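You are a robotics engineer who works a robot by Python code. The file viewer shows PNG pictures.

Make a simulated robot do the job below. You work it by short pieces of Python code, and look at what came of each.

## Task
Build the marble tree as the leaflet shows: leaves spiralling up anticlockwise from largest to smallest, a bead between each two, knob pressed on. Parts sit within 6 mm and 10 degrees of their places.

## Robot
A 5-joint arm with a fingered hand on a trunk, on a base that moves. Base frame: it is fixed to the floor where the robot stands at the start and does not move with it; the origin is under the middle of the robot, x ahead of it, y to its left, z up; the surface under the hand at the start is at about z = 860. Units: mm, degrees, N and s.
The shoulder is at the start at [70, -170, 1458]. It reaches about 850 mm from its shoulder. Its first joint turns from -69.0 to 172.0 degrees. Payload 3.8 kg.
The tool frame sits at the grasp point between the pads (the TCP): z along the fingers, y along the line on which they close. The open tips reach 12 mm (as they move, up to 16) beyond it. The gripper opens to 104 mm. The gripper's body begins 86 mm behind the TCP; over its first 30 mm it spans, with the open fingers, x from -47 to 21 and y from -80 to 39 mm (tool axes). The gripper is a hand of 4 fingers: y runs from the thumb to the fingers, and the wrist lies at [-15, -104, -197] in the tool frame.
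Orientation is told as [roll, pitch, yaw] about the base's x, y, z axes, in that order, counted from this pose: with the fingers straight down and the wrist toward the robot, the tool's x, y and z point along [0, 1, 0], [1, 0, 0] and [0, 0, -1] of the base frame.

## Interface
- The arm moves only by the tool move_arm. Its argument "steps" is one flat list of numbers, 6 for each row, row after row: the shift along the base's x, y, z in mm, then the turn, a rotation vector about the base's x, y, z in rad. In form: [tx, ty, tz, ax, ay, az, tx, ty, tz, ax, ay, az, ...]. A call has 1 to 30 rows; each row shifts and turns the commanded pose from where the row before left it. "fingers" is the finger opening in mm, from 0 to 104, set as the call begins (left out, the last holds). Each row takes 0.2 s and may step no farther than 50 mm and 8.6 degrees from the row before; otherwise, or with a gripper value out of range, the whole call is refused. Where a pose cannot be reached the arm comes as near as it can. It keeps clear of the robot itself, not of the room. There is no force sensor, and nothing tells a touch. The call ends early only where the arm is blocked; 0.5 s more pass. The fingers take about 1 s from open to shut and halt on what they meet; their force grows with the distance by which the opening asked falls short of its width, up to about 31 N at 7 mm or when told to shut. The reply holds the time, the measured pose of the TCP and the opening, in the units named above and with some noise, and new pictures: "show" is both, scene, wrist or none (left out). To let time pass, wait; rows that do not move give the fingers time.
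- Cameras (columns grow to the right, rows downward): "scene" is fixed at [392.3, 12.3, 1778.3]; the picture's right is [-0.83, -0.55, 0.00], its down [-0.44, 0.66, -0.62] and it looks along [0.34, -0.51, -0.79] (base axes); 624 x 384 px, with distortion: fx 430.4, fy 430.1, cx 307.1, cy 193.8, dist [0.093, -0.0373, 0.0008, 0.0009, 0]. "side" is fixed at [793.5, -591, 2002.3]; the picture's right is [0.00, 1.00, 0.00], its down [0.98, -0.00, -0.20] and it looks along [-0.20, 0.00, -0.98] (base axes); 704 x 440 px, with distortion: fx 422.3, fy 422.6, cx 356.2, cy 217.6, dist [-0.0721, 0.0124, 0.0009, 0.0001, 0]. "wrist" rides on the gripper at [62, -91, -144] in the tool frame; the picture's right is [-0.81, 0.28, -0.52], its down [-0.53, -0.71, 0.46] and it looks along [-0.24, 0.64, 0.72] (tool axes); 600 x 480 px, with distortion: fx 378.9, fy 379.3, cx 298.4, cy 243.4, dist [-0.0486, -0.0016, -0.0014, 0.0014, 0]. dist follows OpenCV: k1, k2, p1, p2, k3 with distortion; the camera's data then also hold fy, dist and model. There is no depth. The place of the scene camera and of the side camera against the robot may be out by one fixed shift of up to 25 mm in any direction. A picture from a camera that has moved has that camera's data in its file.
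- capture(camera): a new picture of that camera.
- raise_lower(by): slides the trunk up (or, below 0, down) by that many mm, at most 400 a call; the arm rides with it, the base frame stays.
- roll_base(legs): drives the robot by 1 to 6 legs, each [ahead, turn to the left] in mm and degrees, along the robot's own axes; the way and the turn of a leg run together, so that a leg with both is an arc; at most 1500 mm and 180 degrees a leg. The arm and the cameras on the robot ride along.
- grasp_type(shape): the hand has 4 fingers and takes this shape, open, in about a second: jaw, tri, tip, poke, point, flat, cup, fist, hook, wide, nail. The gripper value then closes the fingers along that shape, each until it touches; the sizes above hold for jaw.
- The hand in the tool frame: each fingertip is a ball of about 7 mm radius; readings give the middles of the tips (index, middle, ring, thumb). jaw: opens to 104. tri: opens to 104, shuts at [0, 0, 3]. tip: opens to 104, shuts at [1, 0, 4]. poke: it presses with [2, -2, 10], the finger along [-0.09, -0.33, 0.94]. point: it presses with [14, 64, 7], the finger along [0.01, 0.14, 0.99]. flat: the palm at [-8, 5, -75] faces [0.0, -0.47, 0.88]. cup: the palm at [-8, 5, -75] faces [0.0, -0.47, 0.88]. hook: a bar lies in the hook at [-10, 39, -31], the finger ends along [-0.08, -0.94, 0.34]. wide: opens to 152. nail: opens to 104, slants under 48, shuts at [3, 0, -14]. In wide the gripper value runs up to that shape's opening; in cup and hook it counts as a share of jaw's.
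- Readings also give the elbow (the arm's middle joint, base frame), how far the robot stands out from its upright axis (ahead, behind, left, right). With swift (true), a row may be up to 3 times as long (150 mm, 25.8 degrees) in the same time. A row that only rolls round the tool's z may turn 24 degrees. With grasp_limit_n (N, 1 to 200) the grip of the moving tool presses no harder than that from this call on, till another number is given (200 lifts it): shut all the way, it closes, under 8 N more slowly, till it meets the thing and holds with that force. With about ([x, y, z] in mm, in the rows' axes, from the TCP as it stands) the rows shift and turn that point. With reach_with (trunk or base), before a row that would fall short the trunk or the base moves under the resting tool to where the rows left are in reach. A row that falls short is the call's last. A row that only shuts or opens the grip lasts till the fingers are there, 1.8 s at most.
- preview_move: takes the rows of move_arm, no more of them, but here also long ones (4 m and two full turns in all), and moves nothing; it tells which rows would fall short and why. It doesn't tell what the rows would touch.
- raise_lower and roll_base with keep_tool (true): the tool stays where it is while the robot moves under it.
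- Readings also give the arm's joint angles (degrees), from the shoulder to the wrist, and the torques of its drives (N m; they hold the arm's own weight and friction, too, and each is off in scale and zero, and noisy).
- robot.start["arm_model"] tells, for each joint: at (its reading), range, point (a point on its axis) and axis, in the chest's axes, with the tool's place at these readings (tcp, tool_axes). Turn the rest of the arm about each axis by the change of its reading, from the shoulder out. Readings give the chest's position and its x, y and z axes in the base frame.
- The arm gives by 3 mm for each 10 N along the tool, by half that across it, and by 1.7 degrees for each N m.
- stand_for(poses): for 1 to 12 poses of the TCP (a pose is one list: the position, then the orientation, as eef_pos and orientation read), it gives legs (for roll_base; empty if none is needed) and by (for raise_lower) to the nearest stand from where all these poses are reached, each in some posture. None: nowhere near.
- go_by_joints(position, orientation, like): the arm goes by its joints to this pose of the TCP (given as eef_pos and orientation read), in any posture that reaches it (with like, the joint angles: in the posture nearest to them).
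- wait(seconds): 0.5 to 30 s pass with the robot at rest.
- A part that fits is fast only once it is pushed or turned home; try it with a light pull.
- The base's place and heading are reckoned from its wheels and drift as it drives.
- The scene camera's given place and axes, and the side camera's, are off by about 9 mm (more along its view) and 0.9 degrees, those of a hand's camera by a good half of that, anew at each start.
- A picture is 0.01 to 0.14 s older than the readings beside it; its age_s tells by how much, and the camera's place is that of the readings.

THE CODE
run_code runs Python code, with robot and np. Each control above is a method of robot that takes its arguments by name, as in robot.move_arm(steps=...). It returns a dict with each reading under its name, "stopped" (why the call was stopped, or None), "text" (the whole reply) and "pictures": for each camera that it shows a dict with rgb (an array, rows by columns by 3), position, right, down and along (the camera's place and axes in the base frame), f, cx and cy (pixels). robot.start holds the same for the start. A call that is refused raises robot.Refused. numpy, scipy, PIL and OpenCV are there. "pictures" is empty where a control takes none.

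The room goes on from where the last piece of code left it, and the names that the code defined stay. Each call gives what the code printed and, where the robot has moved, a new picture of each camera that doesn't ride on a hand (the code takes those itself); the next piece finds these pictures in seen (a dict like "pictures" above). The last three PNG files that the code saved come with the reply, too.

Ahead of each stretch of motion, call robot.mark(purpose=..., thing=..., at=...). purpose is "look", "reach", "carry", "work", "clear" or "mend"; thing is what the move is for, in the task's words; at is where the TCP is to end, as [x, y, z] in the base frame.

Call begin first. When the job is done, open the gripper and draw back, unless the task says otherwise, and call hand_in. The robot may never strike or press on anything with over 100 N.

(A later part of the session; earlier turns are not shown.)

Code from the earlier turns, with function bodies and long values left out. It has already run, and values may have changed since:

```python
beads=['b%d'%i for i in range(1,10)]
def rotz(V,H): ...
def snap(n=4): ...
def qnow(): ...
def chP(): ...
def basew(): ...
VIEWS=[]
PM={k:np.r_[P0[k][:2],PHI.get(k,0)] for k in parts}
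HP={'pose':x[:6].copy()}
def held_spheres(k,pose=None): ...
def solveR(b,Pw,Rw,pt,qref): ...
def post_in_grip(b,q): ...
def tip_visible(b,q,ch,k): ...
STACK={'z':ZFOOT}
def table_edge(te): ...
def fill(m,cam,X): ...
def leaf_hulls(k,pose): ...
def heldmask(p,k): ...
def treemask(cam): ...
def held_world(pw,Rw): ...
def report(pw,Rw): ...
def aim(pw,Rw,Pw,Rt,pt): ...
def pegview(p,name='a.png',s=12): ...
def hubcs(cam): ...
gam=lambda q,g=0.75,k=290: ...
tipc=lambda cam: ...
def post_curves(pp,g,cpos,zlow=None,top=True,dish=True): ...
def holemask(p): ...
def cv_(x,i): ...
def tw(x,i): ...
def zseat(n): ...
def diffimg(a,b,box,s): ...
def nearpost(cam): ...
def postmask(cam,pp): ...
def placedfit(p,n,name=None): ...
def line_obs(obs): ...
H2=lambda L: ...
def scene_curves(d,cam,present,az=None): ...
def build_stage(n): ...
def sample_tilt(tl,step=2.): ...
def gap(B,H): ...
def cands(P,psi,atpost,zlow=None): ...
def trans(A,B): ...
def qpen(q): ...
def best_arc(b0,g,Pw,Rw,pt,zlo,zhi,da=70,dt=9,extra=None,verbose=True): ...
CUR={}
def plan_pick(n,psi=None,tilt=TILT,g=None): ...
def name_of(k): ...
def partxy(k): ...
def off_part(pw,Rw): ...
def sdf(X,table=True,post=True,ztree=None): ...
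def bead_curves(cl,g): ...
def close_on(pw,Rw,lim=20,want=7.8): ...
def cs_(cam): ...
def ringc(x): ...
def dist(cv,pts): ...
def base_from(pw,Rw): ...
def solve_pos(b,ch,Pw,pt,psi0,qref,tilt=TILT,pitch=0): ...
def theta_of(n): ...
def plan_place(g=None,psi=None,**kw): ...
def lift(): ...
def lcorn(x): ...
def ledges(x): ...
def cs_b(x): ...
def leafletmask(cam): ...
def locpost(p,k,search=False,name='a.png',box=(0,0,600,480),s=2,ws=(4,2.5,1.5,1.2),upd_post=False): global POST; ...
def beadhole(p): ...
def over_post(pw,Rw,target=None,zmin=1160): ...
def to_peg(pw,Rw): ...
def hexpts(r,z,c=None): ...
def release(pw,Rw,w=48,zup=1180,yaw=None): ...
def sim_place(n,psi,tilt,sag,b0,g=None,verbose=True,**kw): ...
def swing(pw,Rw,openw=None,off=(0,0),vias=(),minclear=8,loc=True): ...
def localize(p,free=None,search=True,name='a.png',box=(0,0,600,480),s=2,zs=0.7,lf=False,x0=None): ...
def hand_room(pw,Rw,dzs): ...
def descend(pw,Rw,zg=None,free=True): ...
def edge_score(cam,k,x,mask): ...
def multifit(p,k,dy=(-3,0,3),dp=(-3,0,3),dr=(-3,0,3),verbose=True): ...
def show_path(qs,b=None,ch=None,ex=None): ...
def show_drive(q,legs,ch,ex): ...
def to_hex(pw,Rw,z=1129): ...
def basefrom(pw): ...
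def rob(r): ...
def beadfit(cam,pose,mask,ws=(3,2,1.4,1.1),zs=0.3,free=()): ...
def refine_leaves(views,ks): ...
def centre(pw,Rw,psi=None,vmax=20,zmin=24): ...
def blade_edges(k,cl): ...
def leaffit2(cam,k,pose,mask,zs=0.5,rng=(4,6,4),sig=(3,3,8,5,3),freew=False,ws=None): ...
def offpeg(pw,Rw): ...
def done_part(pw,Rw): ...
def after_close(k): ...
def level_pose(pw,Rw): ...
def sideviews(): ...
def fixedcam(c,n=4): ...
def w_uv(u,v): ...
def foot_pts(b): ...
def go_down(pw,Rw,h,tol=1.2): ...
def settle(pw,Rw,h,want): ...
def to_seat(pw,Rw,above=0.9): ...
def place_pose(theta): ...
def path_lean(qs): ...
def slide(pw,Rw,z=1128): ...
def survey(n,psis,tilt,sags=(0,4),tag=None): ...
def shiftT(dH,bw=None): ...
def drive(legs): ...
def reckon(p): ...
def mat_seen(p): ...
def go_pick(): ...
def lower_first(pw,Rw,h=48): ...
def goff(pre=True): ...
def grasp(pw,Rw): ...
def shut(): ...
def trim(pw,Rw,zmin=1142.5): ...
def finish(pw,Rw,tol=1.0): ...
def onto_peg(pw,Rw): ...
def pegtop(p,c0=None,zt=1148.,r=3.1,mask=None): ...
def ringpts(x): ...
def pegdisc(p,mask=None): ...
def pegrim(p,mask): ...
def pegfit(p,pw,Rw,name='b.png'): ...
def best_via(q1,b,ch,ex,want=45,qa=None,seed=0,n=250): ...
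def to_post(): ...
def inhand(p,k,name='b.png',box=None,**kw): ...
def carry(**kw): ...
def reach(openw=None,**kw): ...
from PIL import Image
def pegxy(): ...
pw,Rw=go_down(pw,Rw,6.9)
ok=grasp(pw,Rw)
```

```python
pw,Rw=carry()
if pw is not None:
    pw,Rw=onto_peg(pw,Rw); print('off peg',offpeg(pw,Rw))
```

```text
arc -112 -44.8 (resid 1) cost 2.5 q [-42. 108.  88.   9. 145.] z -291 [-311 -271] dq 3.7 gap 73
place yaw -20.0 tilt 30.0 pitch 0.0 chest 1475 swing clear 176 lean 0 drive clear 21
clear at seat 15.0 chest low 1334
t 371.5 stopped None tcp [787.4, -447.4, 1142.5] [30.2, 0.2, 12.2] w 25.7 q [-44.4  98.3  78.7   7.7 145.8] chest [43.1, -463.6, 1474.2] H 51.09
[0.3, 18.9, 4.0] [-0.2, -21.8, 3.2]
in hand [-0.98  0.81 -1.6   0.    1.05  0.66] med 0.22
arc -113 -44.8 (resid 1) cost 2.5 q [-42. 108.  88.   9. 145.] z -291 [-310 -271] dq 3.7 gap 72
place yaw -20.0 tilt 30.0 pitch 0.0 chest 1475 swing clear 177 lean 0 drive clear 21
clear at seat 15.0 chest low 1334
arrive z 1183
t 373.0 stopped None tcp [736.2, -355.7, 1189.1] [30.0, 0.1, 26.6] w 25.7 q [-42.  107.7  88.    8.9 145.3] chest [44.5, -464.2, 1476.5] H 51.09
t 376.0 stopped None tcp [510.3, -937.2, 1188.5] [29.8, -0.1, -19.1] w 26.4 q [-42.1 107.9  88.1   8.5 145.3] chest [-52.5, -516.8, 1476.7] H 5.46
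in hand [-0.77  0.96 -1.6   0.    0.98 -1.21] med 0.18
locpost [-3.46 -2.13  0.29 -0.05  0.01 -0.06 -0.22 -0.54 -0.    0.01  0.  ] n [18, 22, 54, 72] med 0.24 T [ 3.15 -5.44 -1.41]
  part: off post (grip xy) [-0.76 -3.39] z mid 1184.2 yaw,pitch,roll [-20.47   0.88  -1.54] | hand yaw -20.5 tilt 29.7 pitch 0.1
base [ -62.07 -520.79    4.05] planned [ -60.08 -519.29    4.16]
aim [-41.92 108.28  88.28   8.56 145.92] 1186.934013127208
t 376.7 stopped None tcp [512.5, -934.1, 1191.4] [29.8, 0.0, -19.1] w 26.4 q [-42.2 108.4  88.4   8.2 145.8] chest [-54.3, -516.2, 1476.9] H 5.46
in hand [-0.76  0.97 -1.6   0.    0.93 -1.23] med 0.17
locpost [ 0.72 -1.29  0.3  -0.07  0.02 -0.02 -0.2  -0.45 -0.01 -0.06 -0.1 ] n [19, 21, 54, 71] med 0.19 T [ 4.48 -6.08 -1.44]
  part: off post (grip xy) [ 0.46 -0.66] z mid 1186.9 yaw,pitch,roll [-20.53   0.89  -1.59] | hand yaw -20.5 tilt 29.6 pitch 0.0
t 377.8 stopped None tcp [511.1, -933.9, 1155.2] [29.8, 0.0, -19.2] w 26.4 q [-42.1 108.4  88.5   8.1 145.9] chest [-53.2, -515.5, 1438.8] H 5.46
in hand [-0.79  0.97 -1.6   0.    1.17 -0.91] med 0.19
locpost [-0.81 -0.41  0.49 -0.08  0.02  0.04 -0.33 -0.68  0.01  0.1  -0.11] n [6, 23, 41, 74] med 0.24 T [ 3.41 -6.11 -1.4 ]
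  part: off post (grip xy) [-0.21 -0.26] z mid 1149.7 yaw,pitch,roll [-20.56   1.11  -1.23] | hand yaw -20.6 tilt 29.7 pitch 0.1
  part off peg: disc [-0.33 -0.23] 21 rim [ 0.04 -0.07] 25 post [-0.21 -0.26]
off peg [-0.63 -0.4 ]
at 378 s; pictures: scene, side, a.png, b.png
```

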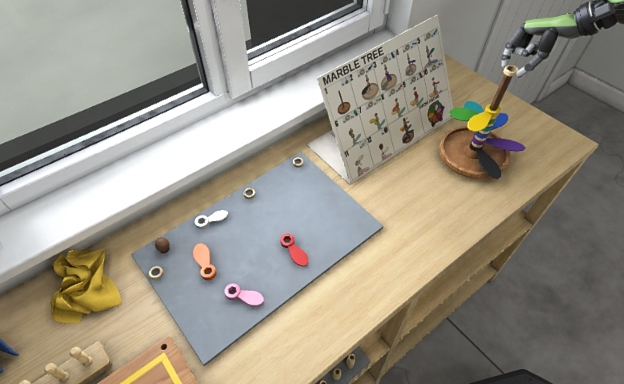

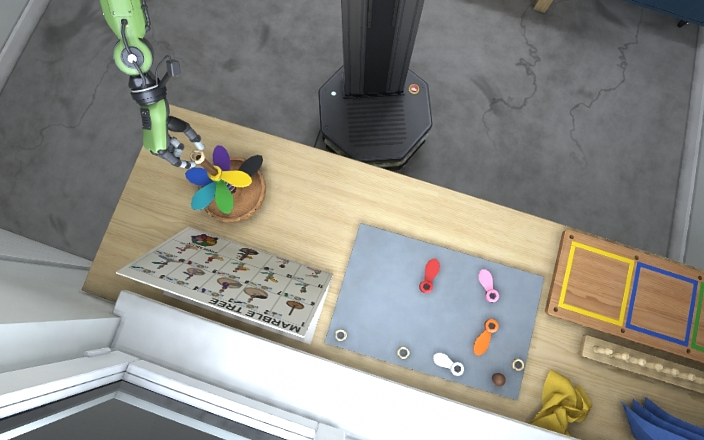

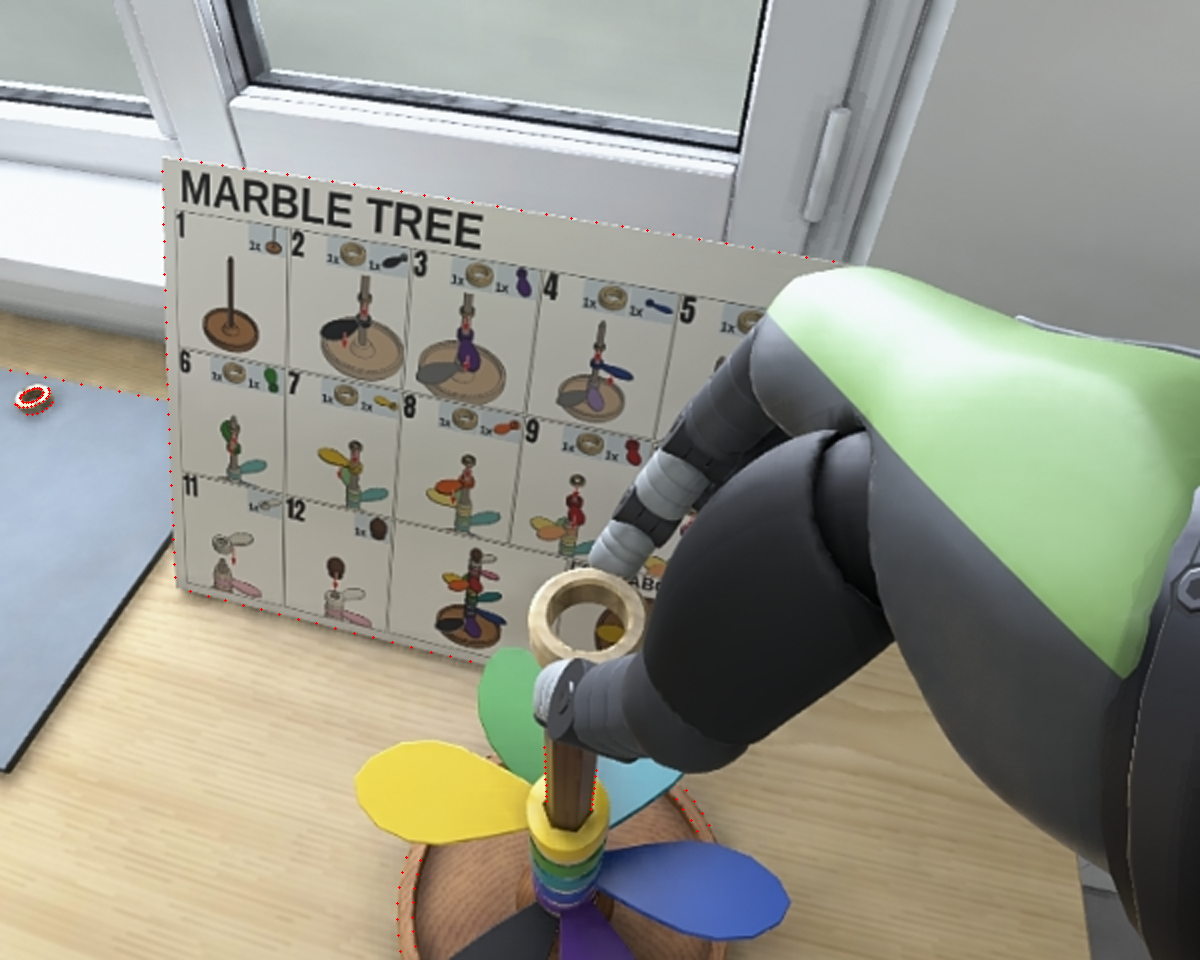

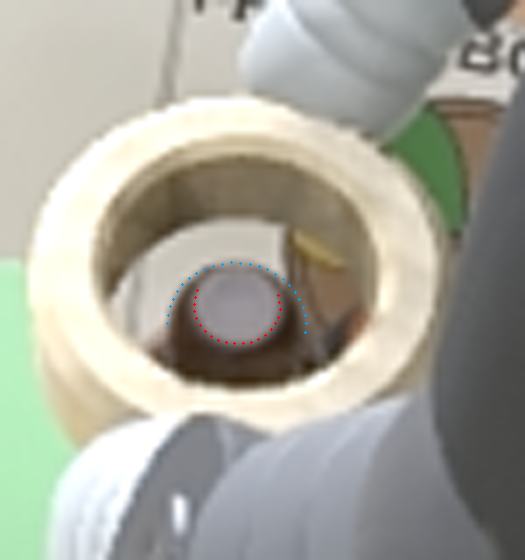

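```python
pw,Rw=trim(pw,Rw); print('off',offpeg(pw,Rw))
if np.linalg.norm(offpeg(pw,Rw))<0.8: pw,Rw=slide(pw,Rw,1128)
```

```text
aim [-41.93 108.39  88.33   8.49 146.11] 1151.2114402666293
t 378.4 stopped None tcp [512.4, -936.0, 1156.1] [30.4, 0.1, -19.2] w 26.4 q [-41.8 108.3  88.1   9.  146.4] chest [-53.7, -516.6, 1437.2] H 5.46
in hand [-0.78  0.96 -1.6   0.    1.06 -0.83] med 0.21
locpost [-0.2   0.13  0.16 -0.02  0.02 -0.   -0.37 -0.6   0.02  0.05  0.02] n [8, 21, 49, 74] med 0.24 T [ 3.64 -5.36 -1.4 ]
  part: off post (grip xy) [ 0.81 -0.15] z mid 1151.0 yaw,pitch,roll [-20.59   1.16  -0.44] | hand yaw -20.6 tilt 30.4 pitch -0.1
  part off peg: disc [ 0.68 -0.18] 19 rim [1.23 0.11] 25 post [ 0.81 -0.15]
off [ 0.41 -0.33]
t 379.4 stopped None tcp [513.3, -933.4, 1134.0] [30.4, 0.1, -19.2] w 24.5 q [-41.8 108.4  88.    9.1 146.5] chest [-53.7, -514.9, 1413.6] H 5.46
in hand [-0.19  0.07 -1.77  0.    5.14 -3.02] med 0.28
  shift in hand [ 0.59 -0.89 -0.17  0.    4.08 -2.19]
locpost [-0.65 -1.82  0.66 -0.02  0.   -0.   -0.08 -0.45  0.   -0.08 -0.28] n [0, 23, 30, 75] med 0.24 T [ 3.11 -6.7  -1.41]
  part: off post (grip xy) [ 1.45 -1.65] z mid 1128.4 yaw,pitch,roll [-20.58   5.25  -2.63] | hand yaw -20.6 tilt 30.4 pitch -0.1
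  tq [ 8.98 10.36 -1.08 -0.09  0.16]
CHECK before sliding on [[-0.3 -3.9 -0.4]
 [ 1.1  4.7 -1.3]]
at 380 s; pictures: scene, side, b.png
```

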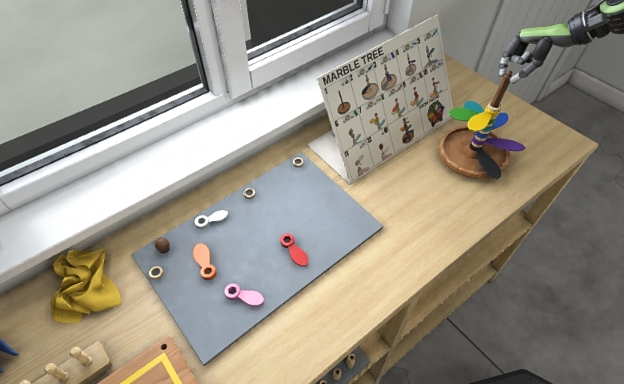

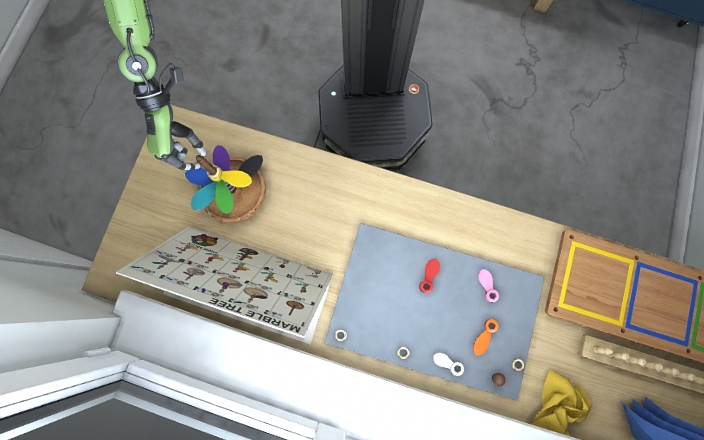

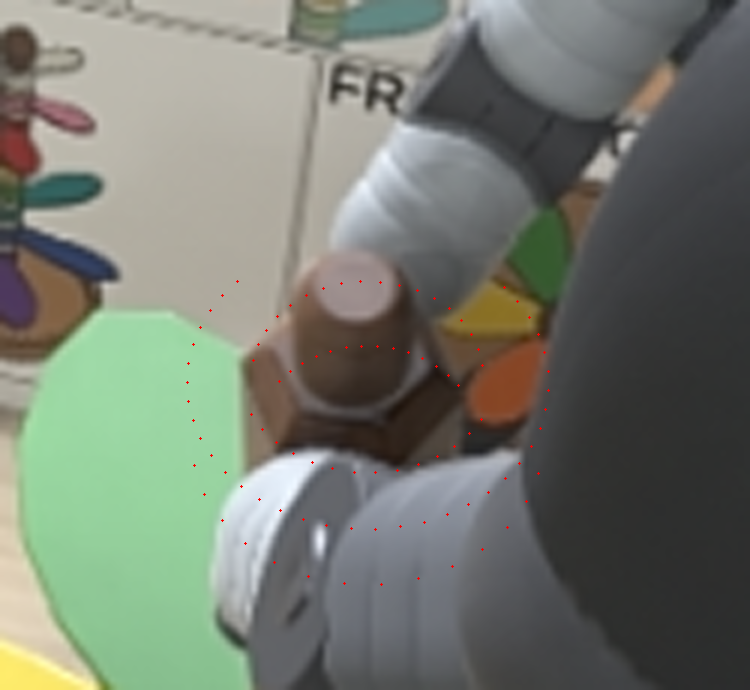

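```python
pw,Rw=done_part(pw,Rw)
p=VIEWS[-1]
p2,_=snap(10)
Image.fromarray(np.clip(p2['rgb'],0,255).astype(np.uint8)).crop((230,350,350,480)).resize((840,910),Image.BICUBIC).save('b.png')
```

```text
t 380.9 stopped None tcp [512.6, -933.3, 1132.2] [30.5, 0.0, -19.2] w 45.3 q [-41.7 108.3  88.1   9.  146.3] chest [-53.4, -515.3, 1413.7] H 5.46
tips [0.4, 31.2, 4.1] [0.5, -32.4, 3.1] tq [8.98, 10.81, 1.0, -1.45, 0.22, 0.02, 0.21]
t 382.1 stopped None tcp [512.3, -934.7, 1181.1] [30.4, 0.1, -19.2] w 45.3 q [-41.8 108.3  88.1   8.9 146.3] chest [-53.8, -517.5, 1464.9] H 5.46
locpost [ 1.34  0.98  0.69  0.02  0.01  0.03 -0.3  -0.34  0.   -0.09 -0.04] n [3, 16, 54, 71] med 0.22 T [ 4.27 -5.63 -1.38]
pinch [ 494.53 -950.51 1178.55]
orange pick  uvH [ 201. -337.   80.] ch 1354.0 q [ 26.  48.  28. -85. 157.] psi -100.0 tag 120.0 rel [ 264. -729. -476.] arc [225.  76.   1.]
orange place uvH [ 103. -770.   41.] ch 1338.0 q [-52. 102.  53.  77. 100.] psi 67.0 tag 120.0 rel [ 351. -542. -283.] arc [-452.  -39.   -0.]
b9     pick  uvH [ 193. -346.   54.] ch 1333.0 q [ 26.  52.  23. -69. 141.] psi -110.0 tag 0.0 rel [ 264. -794. -454.] arc [421.  13. 103.]
b9     place uvH [ 118. -415.   -4.] ch 1365.0 q [-44. 110.  90.  -3. 156.] psi -40.0 tag 0.0 rel [ 533. -483. -296.] arc [-106.  -57.   -1.]
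red    pick  uvH [ 128. -402.   63.] ch 1372.0 q [  3.  45.  66. -82. 146.] psi -81.0 tag -70.0 rel [ 346. -666. -494.] arc [17. 66.  2.]
red    place uvH [ 144. -390.   -7.] ch 1380.0 q [-44. 110.  93.  -5. 156.] psi -43.0 tag -70.0 rel [ 531. -472. -300.] arc [ 20. -70.  -3.]
at 382 s; pictures: scene, side, a.png, b.png
```

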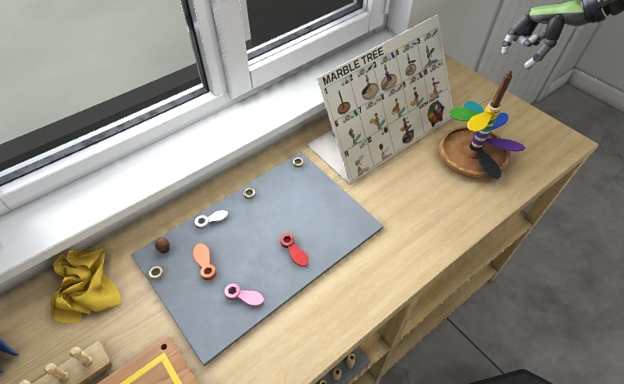

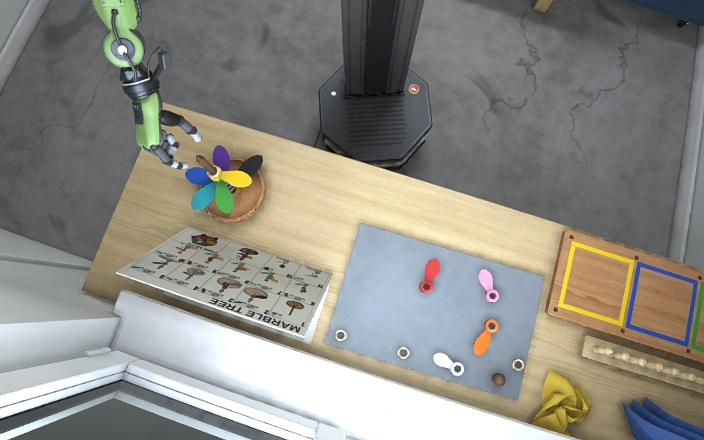

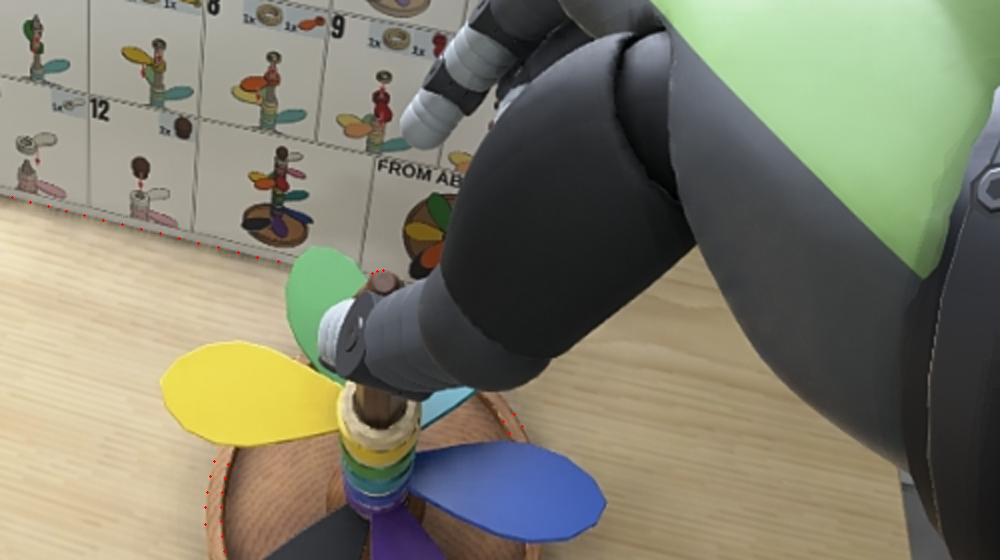

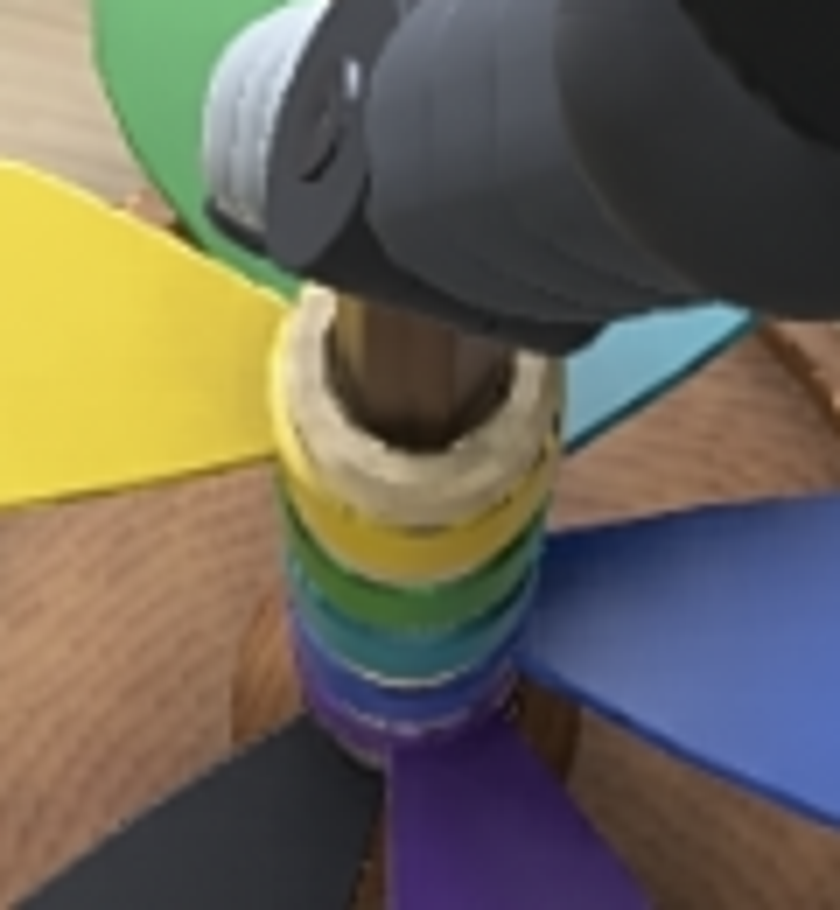

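```python
g=survey(12,(-106,-100,-94,-88),28,tag=120)
print(g)
```

```text
arc 208 76.7 (resid 1) cost 4.8 q [ 33.  52.  25. -93. 153.] z -415 [-442 -382] dq 6.9 gap 45
orange psi -106 tag 120.0 drive clear 30 swing clear 101 fingers 50.3 hover z 1050
     psi -106 tilt 28 sag 0 -> place yaw 61.0 tilt 29.0 pitch 0.2 arc -454 -40.2 (resid -3) cost 2.7 q [-50. 101.  57.  69. 104.] z -296 [-316 -273] dq 3.2 gap 44
     psi -106 tilt 28 sag 4 -> place yaw 60.9 tilt 32.8 pitch 1.2 arc -437 -39.1 (resid -3) cost 2.5 q [-50.  98.  53.  75. 104.] z -295 [-316 -272] dq 3.1 gap 44
arc 208 76.7 (resid 1) cost 4.4 q [ 30.  50.  24. -85. 152.] z -450 [-471 -425] dq 6.6 gap 45
orange psi -100 tag 120.0 drive clear 30 swing clear 103 fingers 53.9 hover z 1015
     psi -100 tilt 28 sag 0 -> place yaw 67.0 tilt 28.9 pitch 0.3 arc -428 -40.2 (resid -3) cost 2.7 q [-53. 102.  53.  76.  98.] z -292 [-314 -268] dq 3.5 gap 44
     psi -100 tilt 28 sag 4 -> place yaw 66.9 tilt 32.7 pitch 1.7 arc -428 -38.0 (resid -3) cost 2.9 q [-52.  98.  50.  81.  99.] z -292 [-313 -267] dq 3.4 gap 44
arc 208 76.7 (resid 1) cost 4.2 q [ 27.  49.  24. -79. 150.] z -478 [-496 -457] dq 6.5 gap 45
orange psi -94 tag 120.0 drive clear 30 swing clear 91 fingers 57.1 hover z 987
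     psi -94 tilt 28 sag 0 -> place yaw 73.0 tilt 28.9 pitch 0.4 arc -437 -38.0 (resid -3) cost 3.0 q [-55. 102.  51.  79.  94.] z -295 [-316 -271] dq 3.6 gap 44
     psi -94 tilt 28 sag 4 -> place yaw 72.9 tilt 32.5 pitch 2.2 arc -428 -35.7 (resid -3) cost 3.2 q [-55.  97.  48.  84.  94.] z -298 [-318 -274] dq 3.5 gap 44
arc 208 76.7 (resid 1) cost 4.1 q [ 23.  48.  25. -74. 149.] z -501 [-517 -484] dq 6.5 gap 45
orange psi -88 tag 120.0 drive clear 30 swing clear 68 fingers 53.5 hover z 964
     psi -88 tilt 28 sag 0 -> place yaw 79.0 tilt 28.8 pitch 0.5 arc -437 -36.8 (resid -3) cost 3.3 q [-57. 103.  49.  84.  90.] z -291 [-313 -266] dq 3.9 gap 44
     psi -88 tilt 28 sag 4 -> place yaw 78.9 tilt 32.2 pitch 2.7 arc -428 -34.6 (resid -3) cost 3.5 q [-57.  98.  47.  88.  90.] z -292 [-313 -268] dq 3.8 gap 44
[  93.4  -381.29   79.71 1354.47   25.5    47.5    28.    -85.31  156.68 -100.4   120.      3.99  264.08 -728.61 -475.62]
at 382 s; pictures: none, as the robot has not moved
```

```python
plan_pick(12,-100,28,g); o=CUR['arc']; show_drive(qnow(),[o[1:3]],chP()[2],None)
pw,Rw=reach()
```

```text
arc 208 76.7 (resid 1) cost 4.4 q [ 30.  50.  24. -85. 152.] z -450 [-471 -425] dq 6.6 gap 45
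orange psi -100 tag 120.0 drive clear 30 swing clear 103 fingers 53.9 hover z 1015
[(30, 18), (68, 3), (121, 13), (155, 0), (147, 9), (157, 9), (204, 10), (262, 19), (284, 18), (279, 17), (269, 17), (280, 11), (282, 18)] gap [167. 152. 142. 137. 115.  90.  70.  56.  47.  45.  48.  52.  46.]
t 385.7 stopped None tcp [610.4, 86.1, 1182.1] [30.2, 0.1, 59.0] w 45.3 q [-41.8 108.4  88.2   8.9 146.4] chest [85.3, -381.3, 1464.2] H 83.6
seen 0 base [  80.38 -388.87   80.9 ] planned [  80.22 -391.6    80.83]
lower by -78 clear 36 end above mat 62 dq [ 72. -58. -65. -93.   6.]
t 387.2 stopped None tcp [610.4, 85.0, 1106.5] [30.3, 0.1, 59.0] w 45.3 q [-41.8 108.3  88.2   8.8 146.4] chest [85.8, -383.6, 1388.7] H 83.61
plain: clear 69 len 891 lean 34 | via [array([-29.,  66.,  95., -55., 149.])] clear 45 len 459 lean 11
to [ 30.13  50.15  23.2  -84.78 151.98] hover z 937 clear 40
t 392.1 stopped None tcp [853.5, -206.9, 939.5] [28.2, 0.0, -97.1] w 45.3 q [ 29.8  50.2  23.9 -85.  152. ] chest [85.9, -382.9, 1387.7] H 83.6
loc [ 2.35 -1.29 -1.41 -0.03  0.07 -0.27  0.    0.    0.  ] n 295 med 0.18 T [16.72 -1.22 -2.98] pinch [ 860.94 -252.26  934.65] yaw -100.0 tilt 28.2 pitch 0.1
  pinch off part (grip xy) [-0.    3.52] above mat 64.3
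at 392 s; pictures: scene, side, b.png
```

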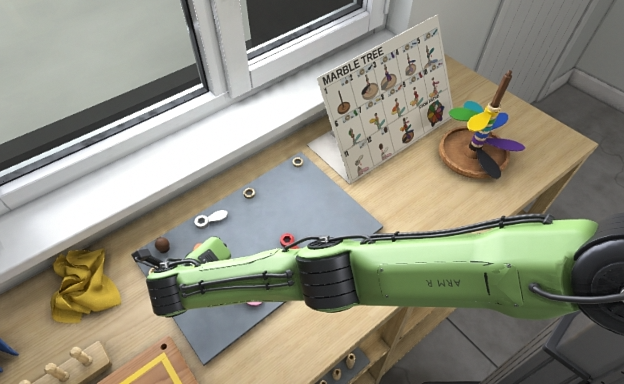

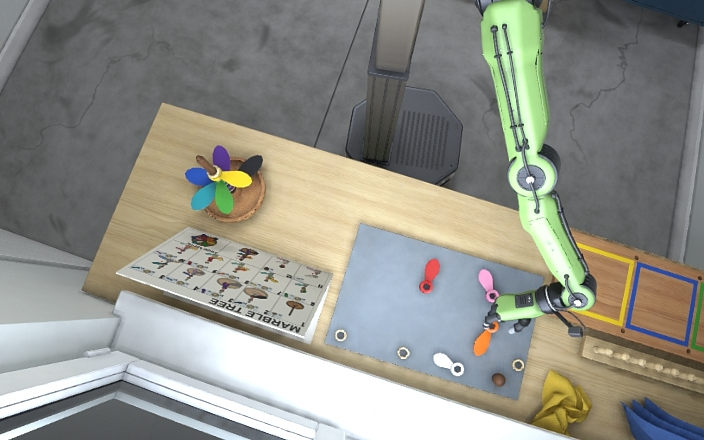

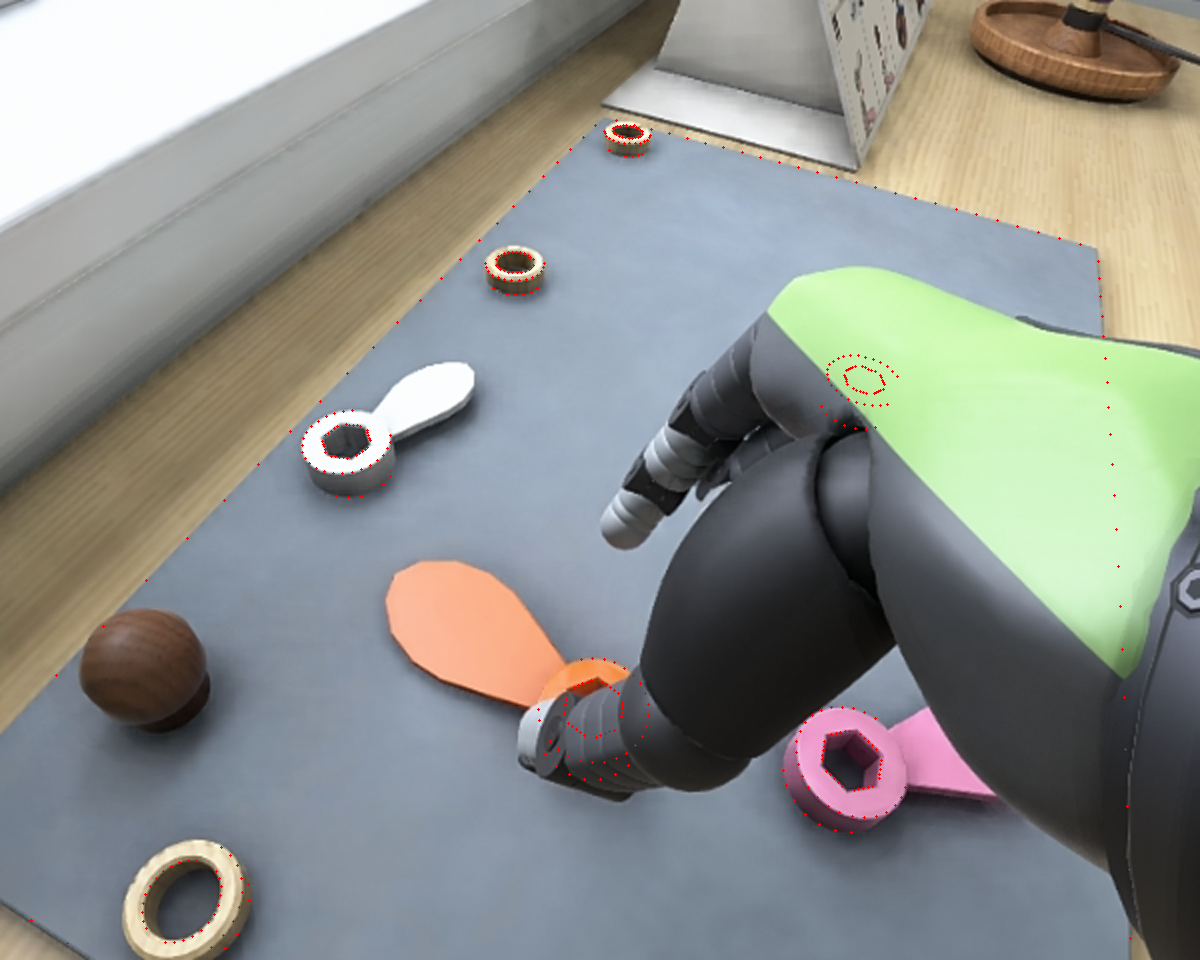

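```python
pw,Rw=go_down(pw,Rw,7.5); ok=grasp(pw,Rw); print(ok)
```

```text
centre [ 29.7   49.79  23.37 -84.43 152.34] 928.9988257266396
t 392.8 stopped None tcp [851.8, -207.6, 933.7] [27.8, 0.2, -97.2] w 45.3 q [ 30.1  49.8  22.7 -84.2 152.1] chest [85.9, -382.9, 1387.7] H 83.6
loc [ 0.1   0.02 -0.74  0.03  0.11  0.03  0.    0.    0.  ] n 290 med 0.2 T [16.69 -1.61 -2.95] pinch [ 858.45 -252.55  929.5 ] yaw -100.1 tilt 27.7 pitch -0.1
  pinch off part (grip xy) [0.72 1.11] above mat 59.1
t 394.0 stopped None tcp [852.2, -208.1, 883.1] [27.8, 0.2, -97.2] w 45.6 q [ 30.1  49.8  22.8 -84.2 152.2] chest [85.7, -384.3, 1336.7] H 83.6
dtq [-0.91 -0.91 -0.51  0.15  0.09]
loc [-0.76  0.82 -1.29 -0.02  0.02 -0.04  0.27  0.01 -0.21] n 325 med 0.22 T [16.1  -0.23 -2.99] pinch [ 858.12 -252.15  878.23] yaw -100.1 tilt 27.8 pitch -0.1
  pinch off part (grip xy) [0.44 0.46] above mat 7.9
  pinch off part (grip xy) [0.44 0.46] above mat 7.9
t 395.5 stopped None tcp [852.0, -208.1, 882.6] [27.8, 0.2, -97.2] w 27.6 q [ 30.1  49.7  22.7 -84.2 152.2] chest [85.8, -384.3, 1336.7] H 83.6
tips [-1.2, 21.8, 3.8] [-0.2, -21.5, 2.6] tq [8.3, 13.3, 1.05, 4.07, 0.22, -0.1, 0.21]
loc [ 0.04  0.04 -1.24 -0.   -0.    0.    0.    0.    0.  ] n 288 med 0.19 T [16.15 -0.2  -2.99] pinch [ 857.79 -252.14  877.66] yaw -100.1 tilt 27.8 pitch -0.1
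expected [-0.8  -0.14  0.09 69.62 -0.42  1.15]
in hand [ 0.65 -1.27 -0.14 69.44  0.37  1.84] med 0.29
arc -393 -40.7 (resid 4) cost 2.5 q [-54.  99.  49.  81.  94.] z -297 [-318 -273] dq 3.3 gap 44
place yaw 67.3 tilt 29.7 pitch 1.8 chest 1481 swing clear 59 lean 27 drive clear 18
clear at seat 12.0 chest low 1351
True
at 396 s; pictures: scene, side, a.png, b.png
```

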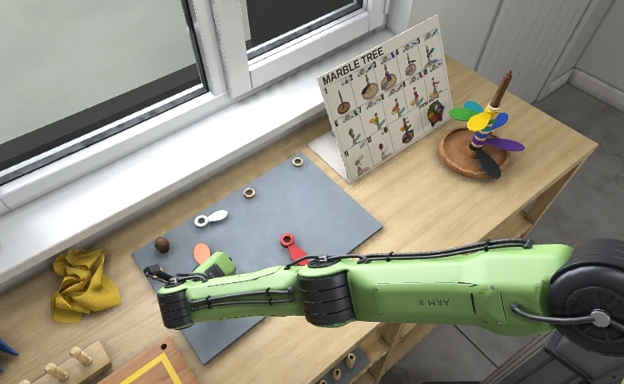

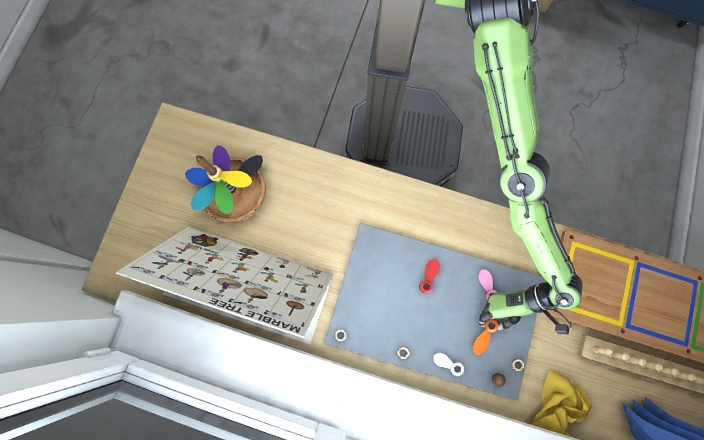

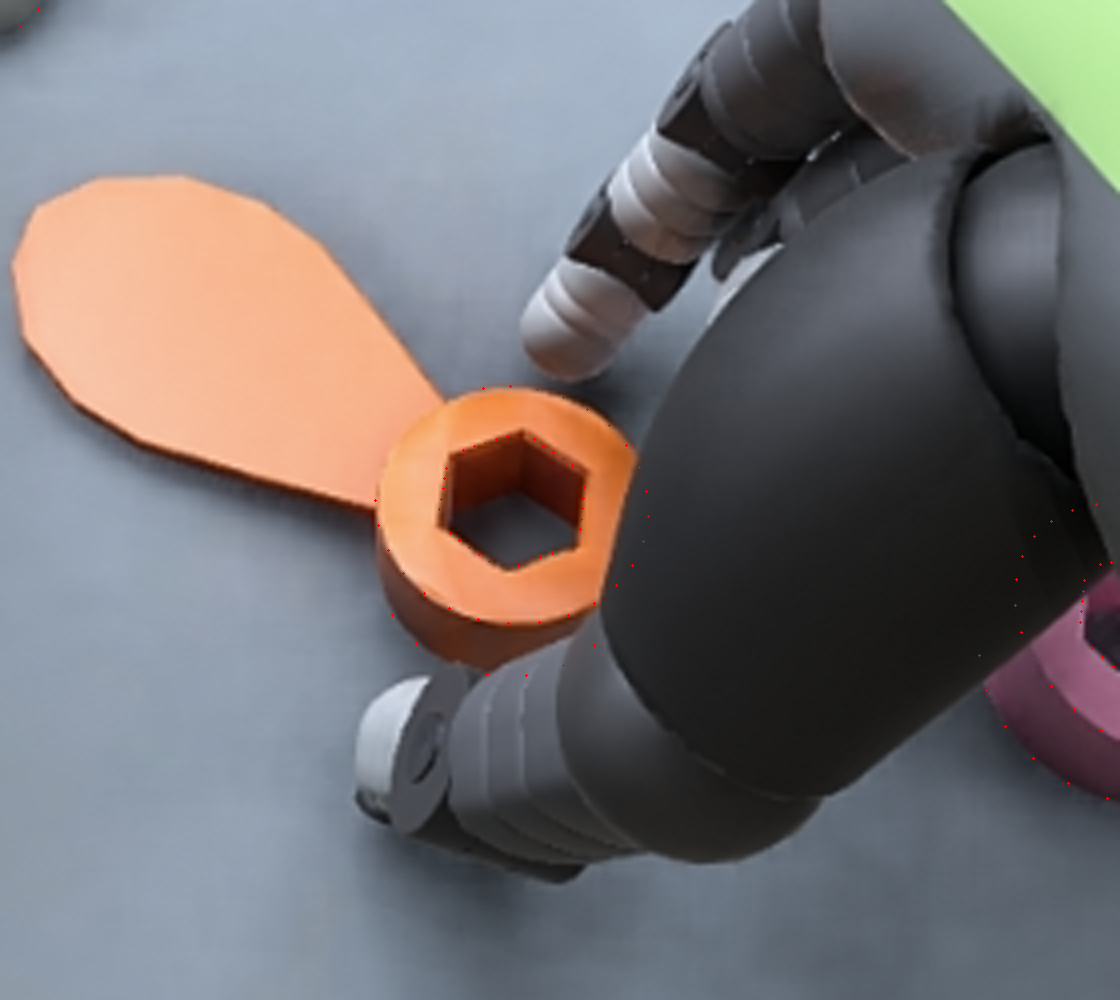

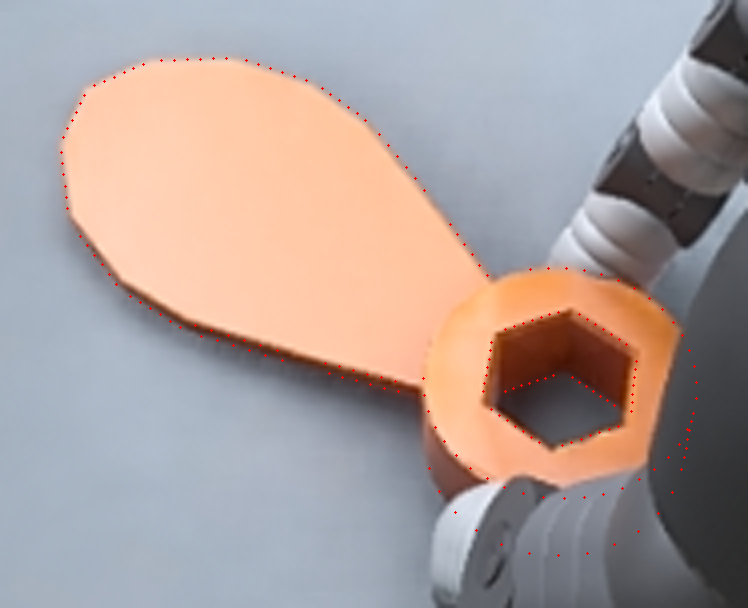

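```python
def carry1(**kw):
    k=CUR['k']; plan_place(CUR['g2'],**kw); before=HP['pose'].copy(); p=lift(); d=HP['pose']-before
    if np.abs(d[:3]).max()>3 or np.abs(d[3:]).max()>7: print('CHECK hold',d); return False
    plan_place(CUR['g2'],**kw); o=CUR['arc2']; ex=held_spheres(k); zarr=chP()[2]+o[5]; print('arrive z',round(zarr))
    CUR['vias']=best_via(o[4],basew(),chP()[2],ex) if np.abs(o[4]-qnow()).max()>25 else []
    show_path(CUR['vias']+[o[4]],ex=ex); show_drive(o[4],CUR.get('legs') or [o[1:3]],chP()[2],ex); return True
carry1()
```

```text
arc -393 -40.7 (resid 4) cost 2.5 q [-54.  99.  49.  81.  94.] z -297 [-318 -273] dq 3.3 gap 44
place yaw 67.3 tilt 29.7 pitch 1.8 chest 1481 swing clear 59 lean 27 drive clear 18
clear at seat 12.0 chest low 1351
t 397.8 stopped None tcp [852.0, -207.7, 1024.8] [27.8, 0.2, -97.2] w 27.5 q [ 30.1  49.8  22.7 -84.2 152.1] chest [87.9, -382.9, 1479.8] H 83.6
[-0.1, 22.3, 4.0] [-0.2, -21.5, 2.6]
in hand [ 1.01 -0.87 -0.32 70.4   0.35  1.29] med 0.25
arc -404 -40.7 (resid 5) cost 2.8 q [-53.  99.  51.  79.  96.] z -297 [-318 -274] dq 3.3 gap 43
place yaw 66.3 tilt 29.9 pitch 1.3 chest 1481 swing clear 59 lean 27 drive clear 18
clear at seat 12.0 chest low 1351
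arrive z 1182
plain: clear 60 len 675 lean 27 | via [array([-24.,  61.,  47.,   4., 123.])] clear 48 len 416 lean 8
[ 29.  50.  24. -82. 151.] tcp [ 899.   10. 1023.] min 97 32 lean 1
[ 25.  50.  25. -77. 150.] tcp [ 911.   13. 1014.] min 83 32 lean 0
[ 21.  50.  28. -71. 148.] tcp [ 925.   17. 1006.] min 68 32 lean 2
[ 16.  50.  30. -65. 146.] tcp [935.  21. 999.] min 57 32 lean 3
[ 12.  51.  32. -58. 144.] tcp [944.  27. 995.] min 50 32 lean 5
[  8.  52.  35. -52. 142.] tcp [949.  32. 992.] min 48 32 lean 6
[  4.  52.  37. -46. 140.] tcp [951.  38. 990.] min 50 32 lean 7
[  0.  53.  38. -40. 138.] tcp [951.  43. 989.] min 56 32 lean 7
[ -4.  54.  40. -33. 136.] tcp [948.  48. 989.] min 65 32 lean 8
[ -7.  55.  42. -27. 134.] tcp [943.  52. 990.] min 70 32 lean 8
[-11.  56.  43. -21. 132.] tcp [935.  55. 991.] min 63 32 lean 8
[-14.  57.  44. -15. 130.] tcp [925.  57. 992.] min 59 32 lean 8
[-18.  58.  45.  -8. 128.] tcp [914.  58. 994.] min 58 32 lean 8
[-21.  59.  46.  -2. 125.] tcp [901.  56. 996.] min 59 32 lean 8
[-24.  61.  47.   5. 123.] tcp [888.  53. 999.] min 62 32 lean 8
[-27.  62.  47.  11. 121.] tcp [ 874.   50. 1005.] min 69 32 lean 7
[-30.  64.  48.  17. 119.] tcp [ 862.   48. 1015.] min 79 32 lean 7
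[-33.  67.  48.  24. 117.] tcp [ 849.   47. 1026.] min 94 32 lean 7
[-35.  69.  49.  30. 114.] tcp [ 836.   46. 1040.] min 112 32 lean 7
[-38.  72.  49.  35. 112.] tcp [ 823.   47. 1055.] min 134 32 lean 7
[-40.  75.  49.  41. 110.] tcp [ 810.   47. 1070.] min 153 32 lean 7
[-42.  78.  50.  46. 108.] tcp [ 795.   48. 1086.] min 168 32 lean 7
[-44.  81.  50.  52. 106.] tcp [ 781.   49. 1102.] min 183 32 lean 6
[-46.  85.  50.  57. 104.] tcp [ 766.   50. 1118.] min 199 32 lean 6
[-48.  88.  50.  63. 102.] tcp [ 750.   50. 1134.] min 216 32 lean 5
[-50.  92.  50.  68. 100.] tcp [ 735.   50. 1151.] min 233 32 lean 4
[-52.  95.  51.  73.  98.] tcp [ 719.   50. 1168.] min 251 32 lean 3
[-53.  98.  51.  77.  97.] tcp [ 707.   49. 1181.] min 265 32 lean 2
[-53.  99.  51.  79.  96.] tcp [ 702.   49. 1186.] min 271 32 lean 1
[(271, 32), (256, 19), (236, 19), (221, 19), (210, 19), (183, 19), (173, 19), (175, 19), (173, 18), (135, 18), (95, 18), (36, 18), (17, 29)] gap [ 44.  44.  47.  45.  43.  44.  48.  55.  65.  78.  95. 114. 136.]
at 398 s; pictures: scene, side, b.png
```

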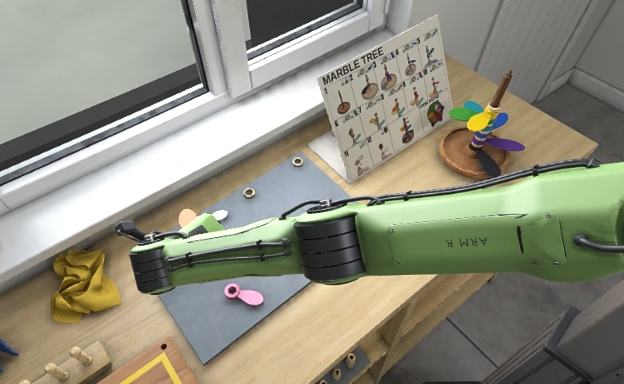

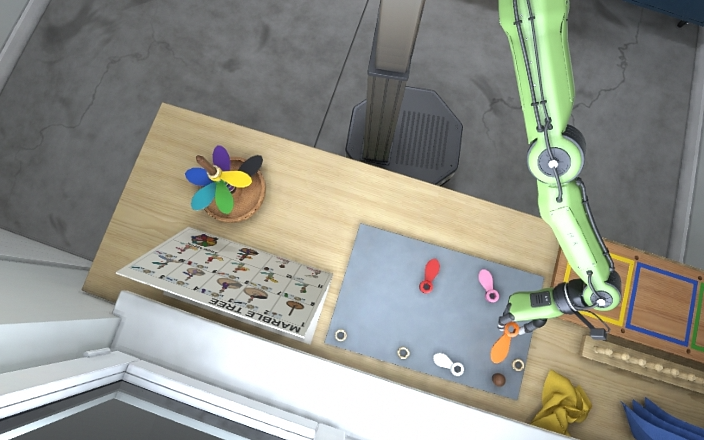

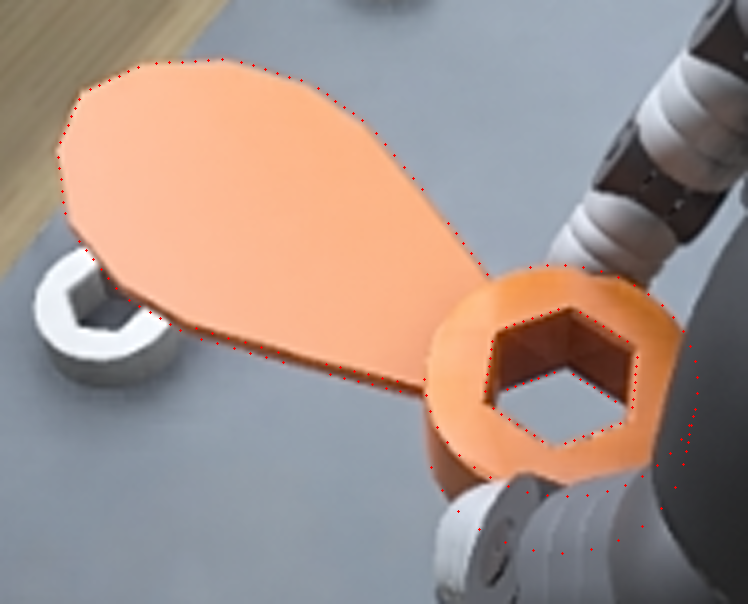

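```python
pw,Rw=to_post()
```

```text
t 404.0 stopped None tcp [677.2, -122.6, 1186.8] [29.9, -1.4, 110.0] w 26.9 q [-53.3  99.3  50.4  79.4  96. ] chest [87.5, -383.2, 1479.5] H 83.6
t 406.9 stopped None tcp [527.1, -926.9, 1186.0] [29.9, -1.4, 69.2] w 26.7 q [-53.3  99.2  50.4  79.3  96. ] chest [-91.0, -738.3, 1478.7] H 42.83
in hand [ 1.42 -0.58 -0.98 69.49  0.39  1.13] med 0.24
locpost [-4.47 -7.39  0.49  0.03 -0.05 -0.44 -0.42 -0.13  0.01  0.09 -0.21] n [10, 20, 250, 15] med 0.2 T [10.58 -2.18 -2.74]
  part: off post (grip xy) [-2.46 -0.12] z mid 1182.2 yaw,pitch,roll [135.91  -0.01  -0.3 ] | hand yaw 66.4 tilt 29.9 pitch 1.5
base [-115.62 -735.28   40.09] planned [-112.23 -730.68   39.92]
at 407 s; pictures: scene, side, a.png
```

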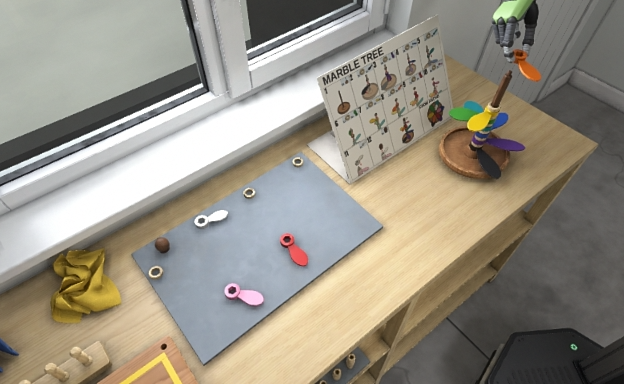

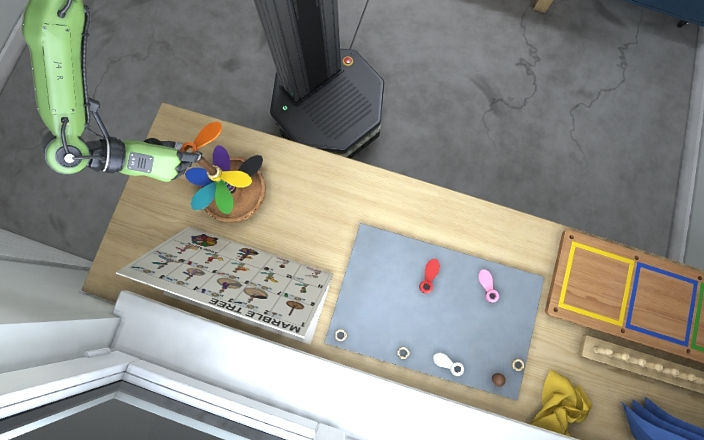

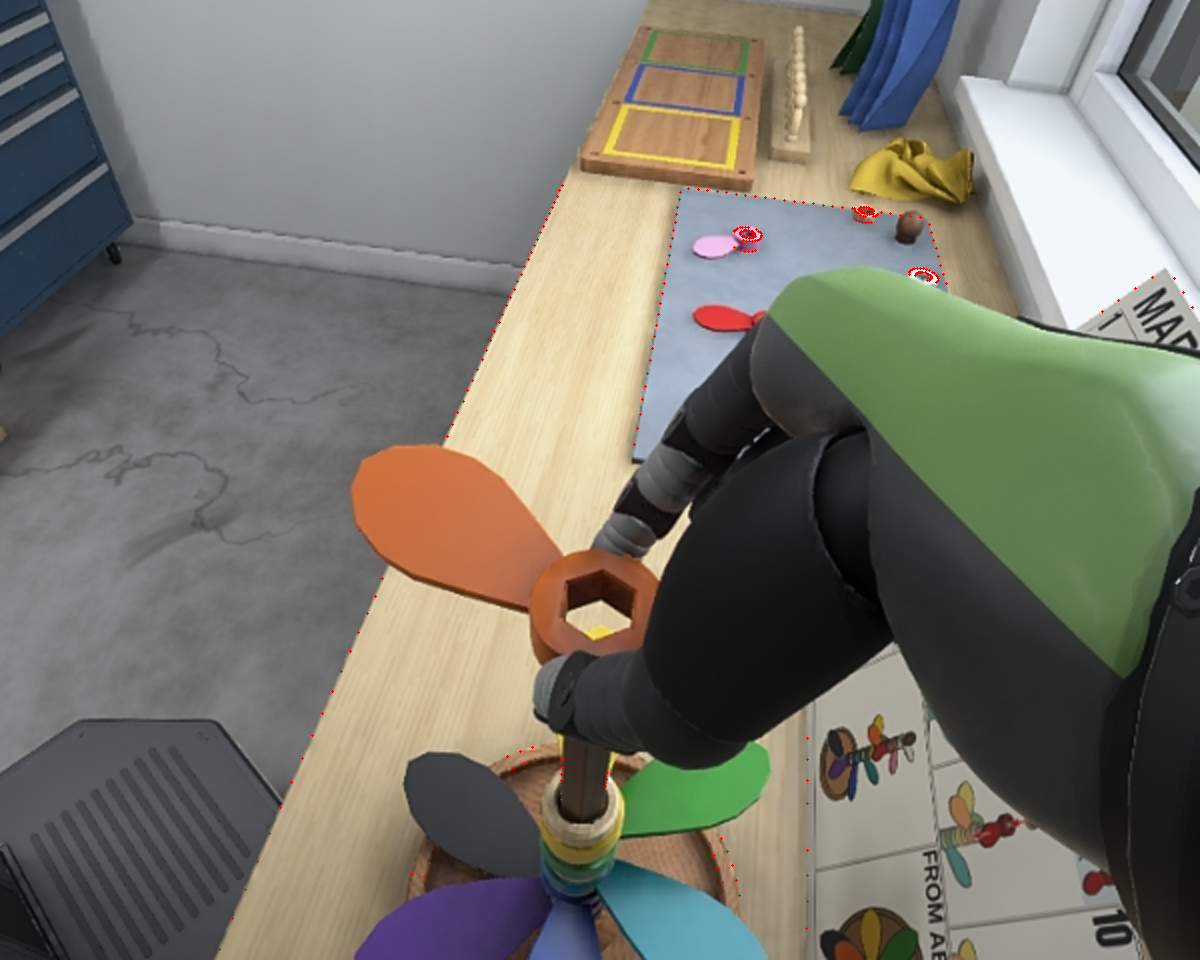

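```python
pw,Rw=onto_peg(pw,Rw); print('off',offpeg(pw,Rw), theta_of(12)-360)
```

```text
aim [-53.44  99.97  50.2   79.94  96.13] 1186.0976208464183
t 407.7 stopped None tcp [528.4, -923.0, 1190.7] [30.0, -1.3, 69.7] w 26.7 q [-53.2  99.7  50.2  79.9  96.1] chest [-89.2, -735.8, 1479.0] H 42.8
in hand [ 1.55 -0.52 -1.22 69.5   0.32  1.19] med 0.24
locpost [-0.39 -0.35  0.54  0.05 -0.02 -0.01 -0.36 -0.09  0.01  0.07 -0.3 ] n [16, 22, 236, 15] med 0.2 T [10.71 -2.36 -2.75]
  part: off post (grip xy) [ 0.68 -0.48] z mid 1185.8 yaw,pitch,roll [136.45  -0.17  -0.1 ] | hand yaw 66.9 tilt 30.0 pitch 1.4
t 408.8 stopped None tcp [528.3, -924.5, 1155.1] [30.0, -1.1, 69.8] w 26.7 q [-53.4 100.1  50.   80.2  96.2] chest [-90.9, -737.0, 1442.0] H 42.81
in hand [ 1.66 -0.41 -1.44 69.53  0.33  1.26] med 0.29
locpost [-0.29  0.37  0.04  0.01 -0.04  0.05 -0.44 -0.11  0.02  0.08 -0.17] n [6, 18, 272, 17] med 0.17 T [10.06 -2.28 -2.7 ]
  part: off post (grip xy) [ 0.82 -0.54] z mid 1149.8 yaw,pitch,roll [136.73  -0.     0.18] | hand yaw 67.2 tilt 29.9 pitch 1.1
  part off peg: disc [1.37 1.11] 2 rim [ 1.13 -0.6 ] 21 post [ 0.82 -0.54]
off [ 0.82 -0.54] 136.7
at 409 s; pictures: scene, side, b.png
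```

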